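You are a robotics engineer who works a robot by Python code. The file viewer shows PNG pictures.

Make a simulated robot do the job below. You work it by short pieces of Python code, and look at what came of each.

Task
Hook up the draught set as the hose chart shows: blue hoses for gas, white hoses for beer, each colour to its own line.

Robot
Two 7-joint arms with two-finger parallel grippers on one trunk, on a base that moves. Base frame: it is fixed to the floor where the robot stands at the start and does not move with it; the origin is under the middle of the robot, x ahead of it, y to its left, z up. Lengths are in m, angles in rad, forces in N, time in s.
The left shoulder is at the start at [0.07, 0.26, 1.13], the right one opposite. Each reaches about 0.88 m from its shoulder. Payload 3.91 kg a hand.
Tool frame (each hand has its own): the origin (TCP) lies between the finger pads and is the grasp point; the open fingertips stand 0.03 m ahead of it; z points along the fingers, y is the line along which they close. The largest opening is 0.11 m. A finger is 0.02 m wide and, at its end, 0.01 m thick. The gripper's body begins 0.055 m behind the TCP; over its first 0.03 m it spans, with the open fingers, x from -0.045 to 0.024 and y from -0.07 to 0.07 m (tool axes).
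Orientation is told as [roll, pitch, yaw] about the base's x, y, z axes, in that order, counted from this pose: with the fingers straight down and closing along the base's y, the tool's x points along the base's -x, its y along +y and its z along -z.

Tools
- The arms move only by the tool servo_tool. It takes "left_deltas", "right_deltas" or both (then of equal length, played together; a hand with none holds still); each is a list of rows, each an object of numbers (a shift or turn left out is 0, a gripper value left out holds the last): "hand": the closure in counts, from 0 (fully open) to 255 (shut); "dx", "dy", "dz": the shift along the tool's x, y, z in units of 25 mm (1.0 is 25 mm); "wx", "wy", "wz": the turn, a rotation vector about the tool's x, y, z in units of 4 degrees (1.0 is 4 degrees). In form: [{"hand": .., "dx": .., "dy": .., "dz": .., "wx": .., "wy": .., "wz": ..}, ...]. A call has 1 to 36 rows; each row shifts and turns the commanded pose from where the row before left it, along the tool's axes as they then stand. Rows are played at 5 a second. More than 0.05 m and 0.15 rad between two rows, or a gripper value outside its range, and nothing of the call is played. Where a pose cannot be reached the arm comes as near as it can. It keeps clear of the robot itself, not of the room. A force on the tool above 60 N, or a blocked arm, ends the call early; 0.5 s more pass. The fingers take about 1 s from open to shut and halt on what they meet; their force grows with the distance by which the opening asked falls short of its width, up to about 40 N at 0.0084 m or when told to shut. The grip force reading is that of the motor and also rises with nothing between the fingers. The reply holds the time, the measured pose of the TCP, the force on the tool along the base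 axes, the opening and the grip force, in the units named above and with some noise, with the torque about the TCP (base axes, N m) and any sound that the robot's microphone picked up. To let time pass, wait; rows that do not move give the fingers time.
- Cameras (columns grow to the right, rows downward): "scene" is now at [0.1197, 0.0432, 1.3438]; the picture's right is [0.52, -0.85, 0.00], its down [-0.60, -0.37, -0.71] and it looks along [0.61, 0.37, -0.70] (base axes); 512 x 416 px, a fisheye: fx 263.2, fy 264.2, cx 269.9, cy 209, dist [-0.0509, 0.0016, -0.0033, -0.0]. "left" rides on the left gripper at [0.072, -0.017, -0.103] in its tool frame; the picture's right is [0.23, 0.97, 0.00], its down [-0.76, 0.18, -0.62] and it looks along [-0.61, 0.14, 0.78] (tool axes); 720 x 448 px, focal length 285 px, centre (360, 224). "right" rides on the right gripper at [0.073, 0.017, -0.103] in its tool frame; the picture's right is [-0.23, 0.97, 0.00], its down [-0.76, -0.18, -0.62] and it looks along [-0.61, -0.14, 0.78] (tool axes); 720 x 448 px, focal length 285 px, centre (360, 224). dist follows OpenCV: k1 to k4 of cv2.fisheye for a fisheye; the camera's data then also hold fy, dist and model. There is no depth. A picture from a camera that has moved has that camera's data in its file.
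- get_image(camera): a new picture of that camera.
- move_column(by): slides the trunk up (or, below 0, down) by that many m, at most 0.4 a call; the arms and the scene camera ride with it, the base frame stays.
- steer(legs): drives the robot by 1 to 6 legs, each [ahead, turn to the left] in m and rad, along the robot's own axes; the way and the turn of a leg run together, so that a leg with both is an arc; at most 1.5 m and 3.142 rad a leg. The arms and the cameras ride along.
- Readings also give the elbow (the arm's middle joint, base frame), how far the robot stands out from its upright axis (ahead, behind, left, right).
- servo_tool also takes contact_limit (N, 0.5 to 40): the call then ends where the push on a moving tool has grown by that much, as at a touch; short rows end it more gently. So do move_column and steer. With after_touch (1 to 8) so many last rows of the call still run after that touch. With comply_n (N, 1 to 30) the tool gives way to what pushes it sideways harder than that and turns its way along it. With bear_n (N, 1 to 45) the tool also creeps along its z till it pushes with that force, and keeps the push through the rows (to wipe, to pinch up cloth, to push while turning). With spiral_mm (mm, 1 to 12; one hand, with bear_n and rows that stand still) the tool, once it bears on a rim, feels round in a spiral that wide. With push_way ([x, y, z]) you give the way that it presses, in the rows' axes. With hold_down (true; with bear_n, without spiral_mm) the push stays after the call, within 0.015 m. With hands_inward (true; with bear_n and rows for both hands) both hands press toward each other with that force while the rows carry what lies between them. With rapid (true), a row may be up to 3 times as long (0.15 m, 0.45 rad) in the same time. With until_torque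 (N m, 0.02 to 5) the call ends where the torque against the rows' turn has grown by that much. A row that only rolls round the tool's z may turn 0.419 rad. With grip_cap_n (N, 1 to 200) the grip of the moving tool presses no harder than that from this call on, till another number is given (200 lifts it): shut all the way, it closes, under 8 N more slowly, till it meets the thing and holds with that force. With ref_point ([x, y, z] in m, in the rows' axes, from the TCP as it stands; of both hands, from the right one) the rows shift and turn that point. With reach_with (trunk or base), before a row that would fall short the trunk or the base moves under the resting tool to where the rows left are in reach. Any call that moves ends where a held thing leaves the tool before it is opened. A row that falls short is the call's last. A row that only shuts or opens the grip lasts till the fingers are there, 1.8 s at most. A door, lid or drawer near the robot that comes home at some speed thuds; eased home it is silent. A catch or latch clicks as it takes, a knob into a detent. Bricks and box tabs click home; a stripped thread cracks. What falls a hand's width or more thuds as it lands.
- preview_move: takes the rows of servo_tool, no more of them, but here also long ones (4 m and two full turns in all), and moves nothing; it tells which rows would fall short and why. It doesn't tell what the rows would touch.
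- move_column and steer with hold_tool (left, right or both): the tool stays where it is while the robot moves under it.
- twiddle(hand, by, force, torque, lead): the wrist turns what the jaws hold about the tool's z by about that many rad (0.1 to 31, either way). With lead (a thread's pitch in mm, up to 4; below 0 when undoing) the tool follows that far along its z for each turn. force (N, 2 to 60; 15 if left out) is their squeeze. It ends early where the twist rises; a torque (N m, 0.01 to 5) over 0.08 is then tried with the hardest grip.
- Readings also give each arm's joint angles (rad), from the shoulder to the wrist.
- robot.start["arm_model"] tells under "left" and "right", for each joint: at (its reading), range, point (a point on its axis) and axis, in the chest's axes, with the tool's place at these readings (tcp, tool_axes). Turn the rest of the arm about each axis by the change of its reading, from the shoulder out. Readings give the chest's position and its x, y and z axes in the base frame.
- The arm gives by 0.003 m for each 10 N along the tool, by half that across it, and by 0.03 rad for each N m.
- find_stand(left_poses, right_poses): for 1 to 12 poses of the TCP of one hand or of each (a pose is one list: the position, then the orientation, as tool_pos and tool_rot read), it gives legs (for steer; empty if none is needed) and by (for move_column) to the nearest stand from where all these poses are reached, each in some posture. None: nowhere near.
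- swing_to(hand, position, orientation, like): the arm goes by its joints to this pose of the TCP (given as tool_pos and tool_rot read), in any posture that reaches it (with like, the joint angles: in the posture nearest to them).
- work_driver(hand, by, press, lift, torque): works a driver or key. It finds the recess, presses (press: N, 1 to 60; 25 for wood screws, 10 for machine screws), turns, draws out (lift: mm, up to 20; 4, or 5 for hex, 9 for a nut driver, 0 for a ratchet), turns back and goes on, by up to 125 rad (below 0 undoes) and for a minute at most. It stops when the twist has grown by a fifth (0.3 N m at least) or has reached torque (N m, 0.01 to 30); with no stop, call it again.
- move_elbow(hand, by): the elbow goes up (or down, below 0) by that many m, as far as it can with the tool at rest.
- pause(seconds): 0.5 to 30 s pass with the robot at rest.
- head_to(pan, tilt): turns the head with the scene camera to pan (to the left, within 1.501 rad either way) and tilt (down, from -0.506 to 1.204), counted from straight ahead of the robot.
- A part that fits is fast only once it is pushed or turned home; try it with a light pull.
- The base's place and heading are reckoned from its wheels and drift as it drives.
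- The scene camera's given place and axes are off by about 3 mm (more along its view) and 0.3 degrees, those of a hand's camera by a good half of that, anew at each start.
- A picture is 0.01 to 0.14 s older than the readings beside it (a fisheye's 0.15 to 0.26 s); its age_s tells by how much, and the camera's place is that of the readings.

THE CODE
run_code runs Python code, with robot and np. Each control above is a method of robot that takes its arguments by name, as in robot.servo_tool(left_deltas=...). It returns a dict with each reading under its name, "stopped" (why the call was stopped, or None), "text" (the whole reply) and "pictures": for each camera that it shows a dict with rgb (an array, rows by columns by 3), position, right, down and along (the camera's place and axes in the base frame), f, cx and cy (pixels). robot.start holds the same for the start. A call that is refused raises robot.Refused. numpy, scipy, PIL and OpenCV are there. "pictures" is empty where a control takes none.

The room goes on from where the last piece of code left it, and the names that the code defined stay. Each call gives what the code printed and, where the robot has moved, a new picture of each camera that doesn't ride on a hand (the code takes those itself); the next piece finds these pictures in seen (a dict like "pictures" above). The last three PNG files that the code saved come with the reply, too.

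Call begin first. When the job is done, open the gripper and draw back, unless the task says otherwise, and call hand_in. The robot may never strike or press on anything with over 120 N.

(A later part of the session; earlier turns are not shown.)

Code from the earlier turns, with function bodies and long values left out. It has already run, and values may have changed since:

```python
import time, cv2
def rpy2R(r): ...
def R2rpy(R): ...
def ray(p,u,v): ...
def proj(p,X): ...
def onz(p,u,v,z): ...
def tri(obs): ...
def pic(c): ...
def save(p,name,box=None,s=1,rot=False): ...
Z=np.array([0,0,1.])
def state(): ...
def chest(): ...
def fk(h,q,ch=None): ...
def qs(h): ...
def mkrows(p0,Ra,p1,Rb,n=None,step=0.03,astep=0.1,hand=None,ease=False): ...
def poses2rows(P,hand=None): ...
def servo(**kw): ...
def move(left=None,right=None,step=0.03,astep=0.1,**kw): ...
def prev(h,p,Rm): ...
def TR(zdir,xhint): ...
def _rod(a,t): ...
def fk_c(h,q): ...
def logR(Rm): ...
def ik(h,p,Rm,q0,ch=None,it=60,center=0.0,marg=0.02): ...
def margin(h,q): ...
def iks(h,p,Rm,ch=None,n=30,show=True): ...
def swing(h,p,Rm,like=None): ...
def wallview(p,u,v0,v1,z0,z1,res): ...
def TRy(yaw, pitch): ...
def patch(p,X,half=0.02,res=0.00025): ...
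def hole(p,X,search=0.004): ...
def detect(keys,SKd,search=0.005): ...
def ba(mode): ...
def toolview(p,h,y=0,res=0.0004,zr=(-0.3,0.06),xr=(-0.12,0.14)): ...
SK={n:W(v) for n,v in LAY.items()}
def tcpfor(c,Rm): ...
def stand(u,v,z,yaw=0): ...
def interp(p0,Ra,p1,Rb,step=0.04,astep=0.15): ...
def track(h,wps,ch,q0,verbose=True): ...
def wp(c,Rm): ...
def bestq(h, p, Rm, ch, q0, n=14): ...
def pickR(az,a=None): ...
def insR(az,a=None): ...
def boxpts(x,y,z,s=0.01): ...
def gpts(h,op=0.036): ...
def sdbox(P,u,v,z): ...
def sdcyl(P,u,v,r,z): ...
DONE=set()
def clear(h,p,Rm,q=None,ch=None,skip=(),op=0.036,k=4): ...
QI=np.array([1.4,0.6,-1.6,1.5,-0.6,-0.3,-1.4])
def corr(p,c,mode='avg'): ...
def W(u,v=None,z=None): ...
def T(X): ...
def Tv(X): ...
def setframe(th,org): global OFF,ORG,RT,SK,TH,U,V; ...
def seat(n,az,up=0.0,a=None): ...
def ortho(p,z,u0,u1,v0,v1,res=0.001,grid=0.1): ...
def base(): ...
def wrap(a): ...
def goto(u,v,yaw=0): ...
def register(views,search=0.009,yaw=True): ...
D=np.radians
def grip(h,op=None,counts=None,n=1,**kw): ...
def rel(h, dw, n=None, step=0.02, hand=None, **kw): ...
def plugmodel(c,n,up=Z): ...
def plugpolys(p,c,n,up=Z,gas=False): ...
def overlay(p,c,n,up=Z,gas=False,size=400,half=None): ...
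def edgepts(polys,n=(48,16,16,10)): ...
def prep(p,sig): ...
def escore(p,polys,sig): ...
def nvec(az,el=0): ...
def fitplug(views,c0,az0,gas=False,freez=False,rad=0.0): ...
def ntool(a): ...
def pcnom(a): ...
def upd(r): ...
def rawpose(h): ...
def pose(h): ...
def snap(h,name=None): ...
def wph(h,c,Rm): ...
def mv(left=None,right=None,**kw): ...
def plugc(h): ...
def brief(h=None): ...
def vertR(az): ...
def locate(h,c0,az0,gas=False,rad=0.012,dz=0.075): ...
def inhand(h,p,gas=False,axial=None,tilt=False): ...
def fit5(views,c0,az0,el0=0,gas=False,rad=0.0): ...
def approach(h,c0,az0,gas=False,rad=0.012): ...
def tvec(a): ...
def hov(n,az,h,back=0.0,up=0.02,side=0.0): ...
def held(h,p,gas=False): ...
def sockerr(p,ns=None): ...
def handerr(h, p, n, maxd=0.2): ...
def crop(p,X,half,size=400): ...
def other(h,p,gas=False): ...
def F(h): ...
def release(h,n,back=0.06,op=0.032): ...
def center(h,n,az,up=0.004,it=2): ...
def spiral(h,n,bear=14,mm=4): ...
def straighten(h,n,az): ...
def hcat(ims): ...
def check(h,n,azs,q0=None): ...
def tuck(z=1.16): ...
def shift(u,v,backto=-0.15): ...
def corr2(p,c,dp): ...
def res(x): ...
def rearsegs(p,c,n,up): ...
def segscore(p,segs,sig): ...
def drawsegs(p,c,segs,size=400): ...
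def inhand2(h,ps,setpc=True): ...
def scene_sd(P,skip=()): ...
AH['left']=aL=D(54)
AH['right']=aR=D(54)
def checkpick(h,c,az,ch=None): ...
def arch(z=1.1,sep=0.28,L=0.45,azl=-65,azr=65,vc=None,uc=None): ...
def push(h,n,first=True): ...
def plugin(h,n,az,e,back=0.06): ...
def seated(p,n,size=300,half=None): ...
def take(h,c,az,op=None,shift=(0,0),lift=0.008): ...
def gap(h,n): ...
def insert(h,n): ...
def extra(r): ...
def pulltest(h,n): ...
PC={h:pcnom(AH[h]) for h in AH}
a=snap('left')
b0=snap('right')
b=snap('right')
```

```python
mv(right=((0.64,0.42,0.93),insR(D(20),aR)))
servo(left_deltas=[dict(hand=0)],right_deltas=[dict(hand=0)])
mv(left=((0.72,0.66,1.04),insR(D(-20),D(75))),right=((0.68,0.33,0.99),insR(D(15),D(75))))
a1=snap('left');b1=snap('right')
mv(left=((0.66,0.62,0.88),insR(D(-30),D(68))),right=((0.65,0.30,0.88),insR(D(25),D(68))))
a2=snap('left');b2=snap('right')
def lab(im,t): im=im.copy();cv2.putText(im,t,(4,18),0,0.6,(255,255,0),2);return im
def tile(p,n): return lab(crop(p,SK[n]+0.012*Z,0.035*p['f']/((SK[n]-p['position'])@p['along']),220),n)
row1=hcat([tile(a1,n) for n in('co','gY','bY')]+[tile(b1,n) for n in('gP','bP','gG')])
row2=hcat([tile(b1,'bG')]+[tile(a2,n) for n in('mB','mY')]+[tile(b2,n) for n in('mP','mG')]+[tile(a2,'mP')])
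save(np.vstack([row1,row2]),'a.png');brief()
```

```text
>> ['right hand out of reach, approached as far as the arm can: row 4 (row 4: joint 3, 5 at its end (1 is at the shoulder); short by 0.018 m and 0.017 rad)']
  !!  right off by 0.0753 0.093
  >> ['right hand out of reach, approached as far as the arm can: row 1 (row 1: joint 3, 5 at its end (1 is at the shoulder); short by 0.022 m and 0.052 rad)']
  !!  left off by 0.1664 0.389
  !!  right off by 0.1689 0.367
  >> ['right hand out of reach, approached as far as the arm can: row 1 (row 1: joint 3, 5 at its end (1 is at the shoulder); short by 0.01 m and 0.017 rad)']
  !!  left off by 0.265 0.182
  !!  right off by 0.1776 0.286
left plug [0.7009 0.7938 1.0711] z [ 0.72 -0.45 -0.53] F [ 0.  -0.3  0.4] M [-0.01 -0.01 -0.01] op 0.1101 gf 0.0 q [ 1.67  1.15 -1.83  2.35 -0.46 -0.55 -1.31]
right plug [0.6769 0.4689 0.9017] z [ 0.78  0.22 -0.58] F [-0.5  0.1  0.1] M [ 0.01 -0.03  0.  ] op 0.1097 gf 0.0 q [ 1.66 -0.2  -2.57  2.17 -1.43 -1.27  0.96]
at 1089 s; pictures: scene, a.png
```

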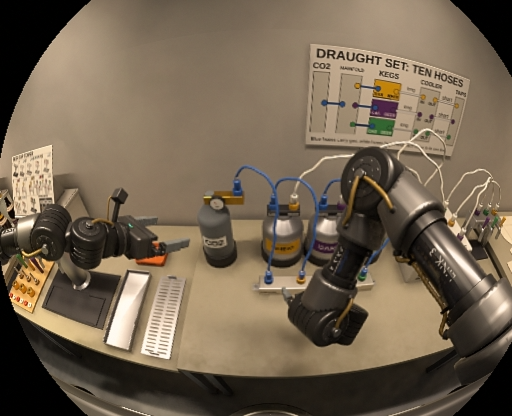

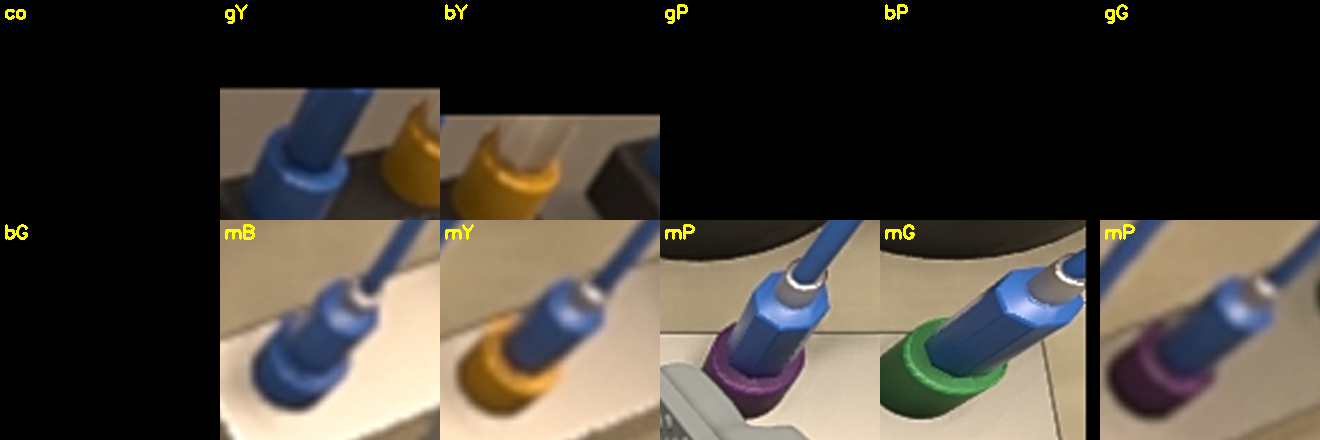

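```python
upd(robot.steer(legs=[[-0.15,0]]))
mv(right=((0.55,0.42,0.97),insR(D(25),D(45))))
p,Rm=wph('right',(0.58,0.36,1.02),insR(D(30),aR));q,ok=ik('right',p,Rm,QI,center=1.0);print(ok,q.round(2));brief('right')
if margin('right',qs('right')).min()<0.2: swing('right',p,Rm,like=q)
mv(left=((0.72,0.66,1.04),insR(D(-20),D(78))),right=((0.68,0.33,0.99),insR(D(15),D(78))))
a1=snap('left');b1=snap('right');brief()
row1=hcat([tile(a1,n) for n in('co','gY','bY')]+[tile(b1,n) for n in('gP','bP','gG','bG')])
save(row1,'a.png')
```

```text
!!  right off by 0.0039 0.003
True [ 1.3   0.98 -1.39  2.28 -0.78 -0.7  -1.18]
right plug [0.5538 0.4208 0.97  ] z [ 0.64  0.3  -0.71] F [ 0.8  0.1 -0.2] M [-0.03 -0.03 -0.06] op 0.1097 gf 0.0 q [ 1.86  0.51 -2.27  2.28 -0.59 -0.86 -0.56]
left plug [0.7183 0.6603 1.0395] z [ 0.92 -0.33 -0.21] F [0.1 0.8 0. ] M [-0.01  0.03 -0.01] op 0.1101 gf 0.2 q [ 1.3   0.61 -1.78  1.84  0.32 -0.86 -1.79]
right plug [0.6789 0.3301 0.9895] z [ 0.95  0.25 -0.21] F [ 0.3 -0.1 -1.2] M [ 0.    0.01 -0.04] op 0.1097 gf 0.0 q [ 1.3   0.83 -2.07  1.95  0.74 -0.8  -1.95]
at 1095 s; pictures: scene, a.png
```

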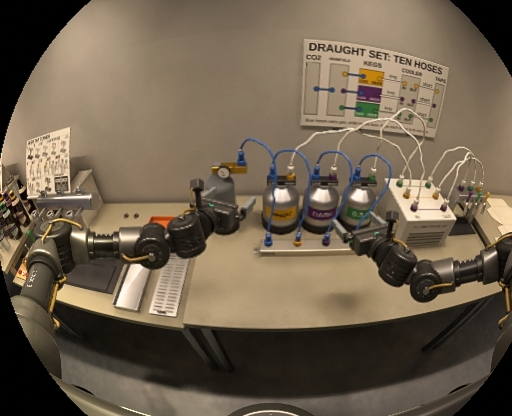

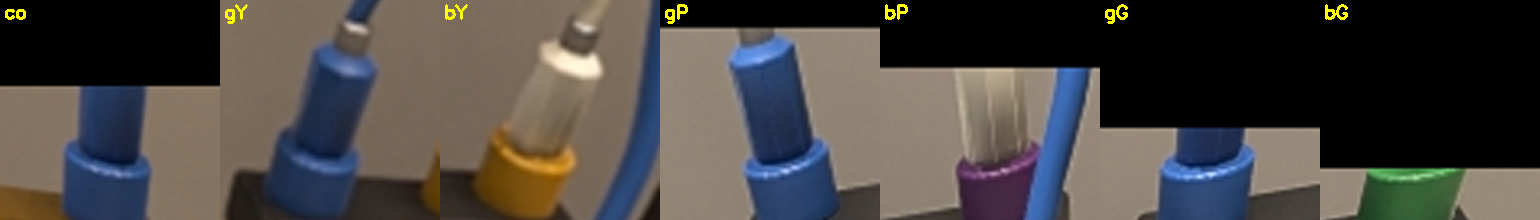

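```python
tuck(1.10)
shift(0.03,0.05)
mv(left=((0.70,0.14,1.02),insR(D(-25),D(82))),right=((0.70,-0.27,1.03),insR(D(10),D(82))))
a1=snap('left');b1=snap('right')
row1=hcat([tile(a1,n) for n in('bG','iG','iY','iP','oP')]);row2=hcat([tile(b1,n) for n in('oG','oY','tP','tG','tY')])
save(np.vstack([row1,row2]),'a.png');save(np.vstack([a1['rgb'],b1['rgb']]),'b.png',s=1.4)
```

```text
base [0.043 0.062 0.019]
at 1113 s; pictures: scene, a.png, b.png
```

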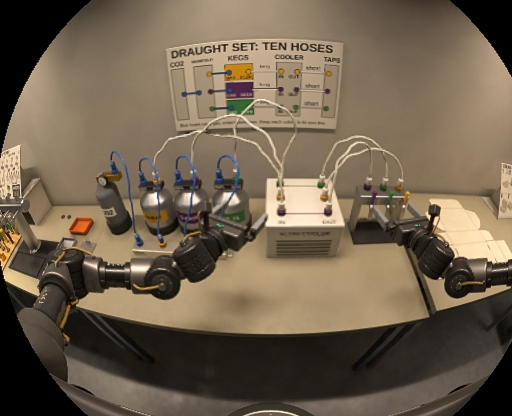

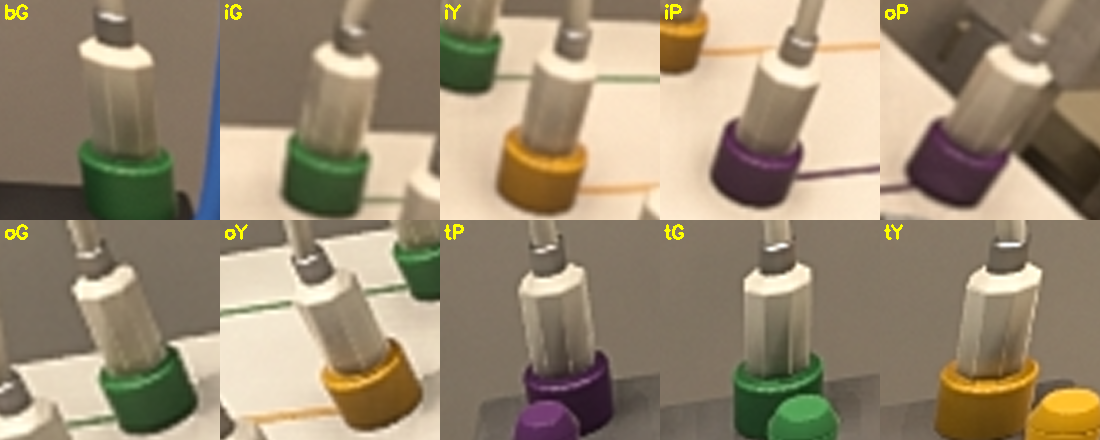

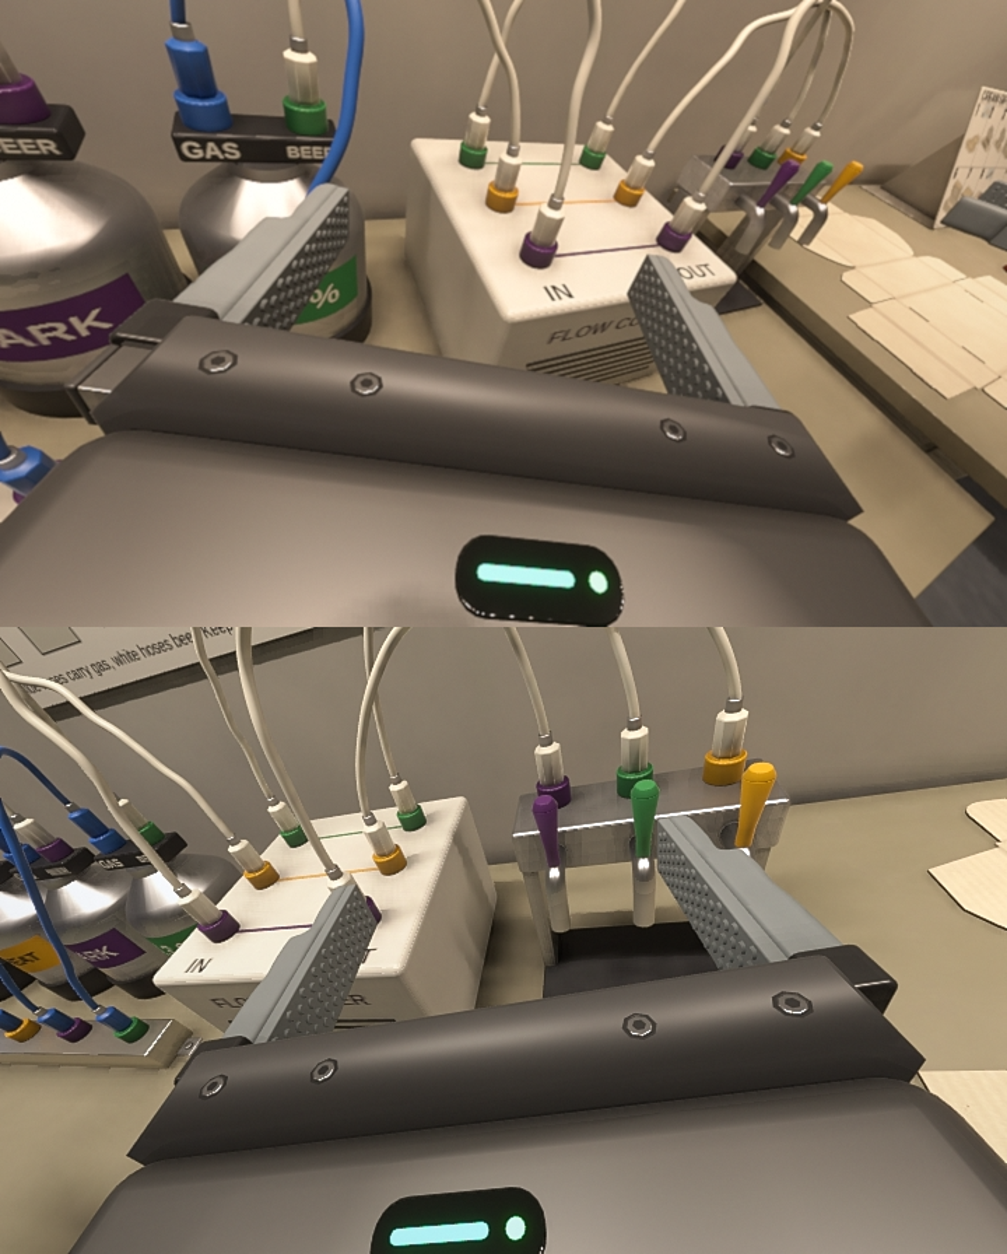

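```python
mv(left=((0.56,0.48,1.08),insR(D(-15),D(55))),right=((0.56,-0.36,1.08),insR(D(15),D(55))))
upd(robot.steer(legs=[[-0.1,0]]));upd(robot.head_to(pan=0.08,tilt=0.55));upd(robot.pause(seconds=3));brief()
save(pic('scene'),'a.png',box=(90,90,450,320),s=4)
```

```text
left plug [0.4631 0.4776 1.0789] z [ 0.79 -0.22 -0.58] F [ 0.7  0.9 -0.2] M [ 0.01  0.01 -0.04] op 0.1101 gf 0.1 q [ 1.58  1.52 -1.58  2.27 -0.67 -0.38 -1.28]
right plug [ 0.4615 -0.3617  1.078 ] z [ 0.79  0.22 -0.57] F [0.6 0.6 0.6] M [-0.01  0.   -0.03] op 0.1097 gf 0.1 q [ 1.85  1.6  -1.85  2.28 -0.66 -0.36 -1.31]
at 1122 s; pictures: scene, a.png
```

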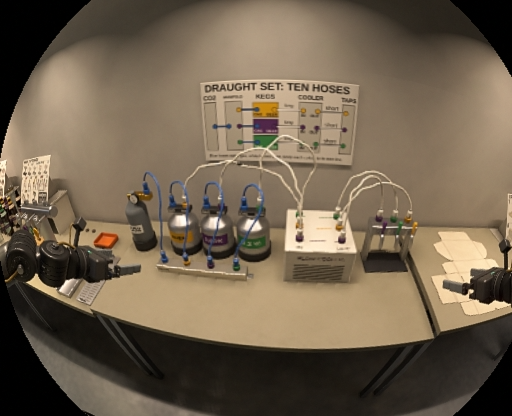

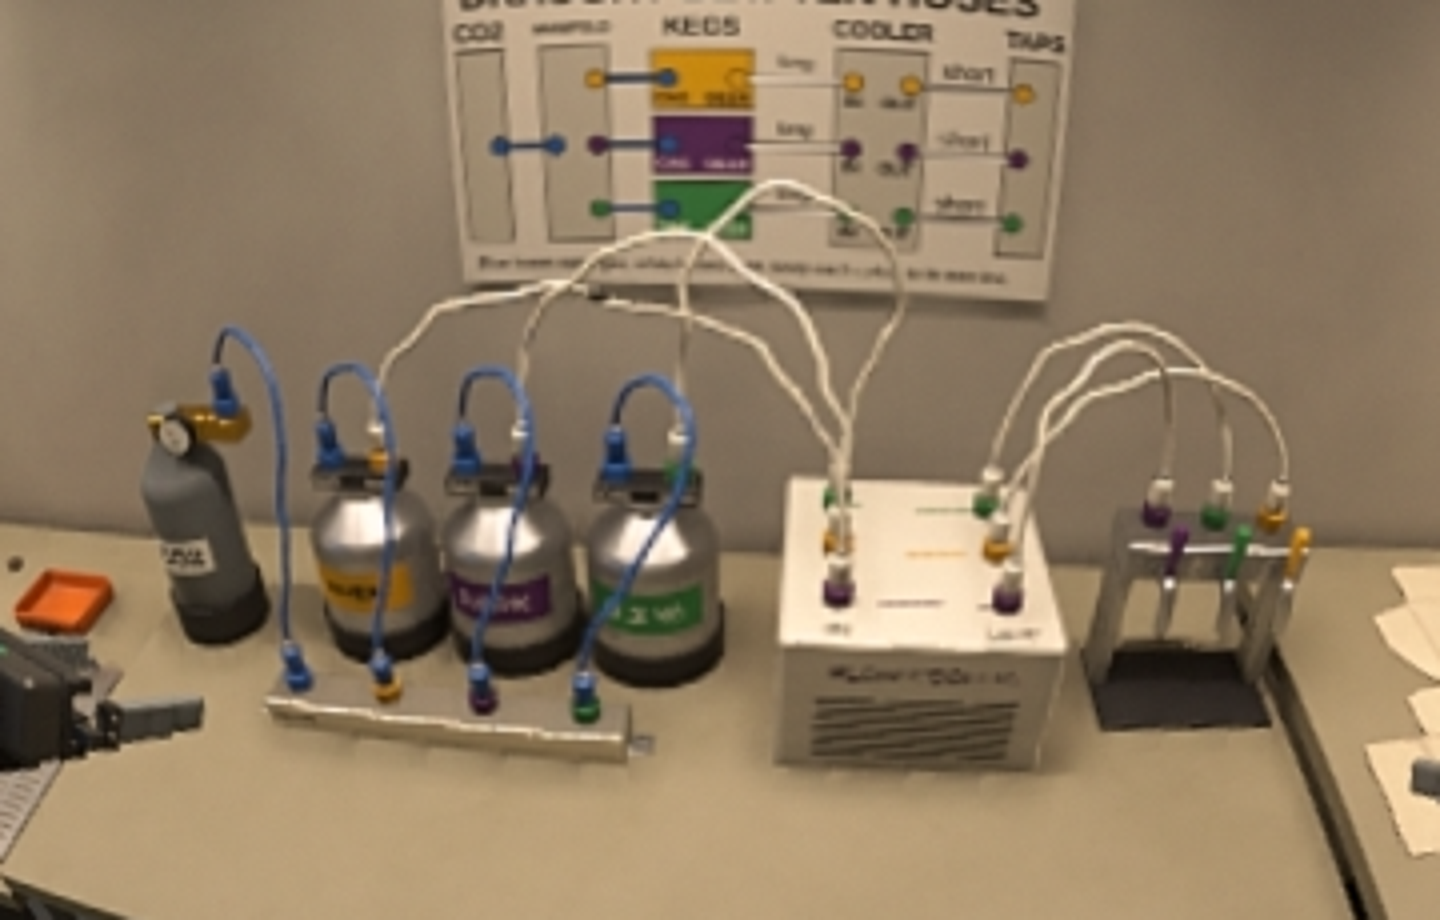

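Request:
hand_in()

```text
Handed in.
```

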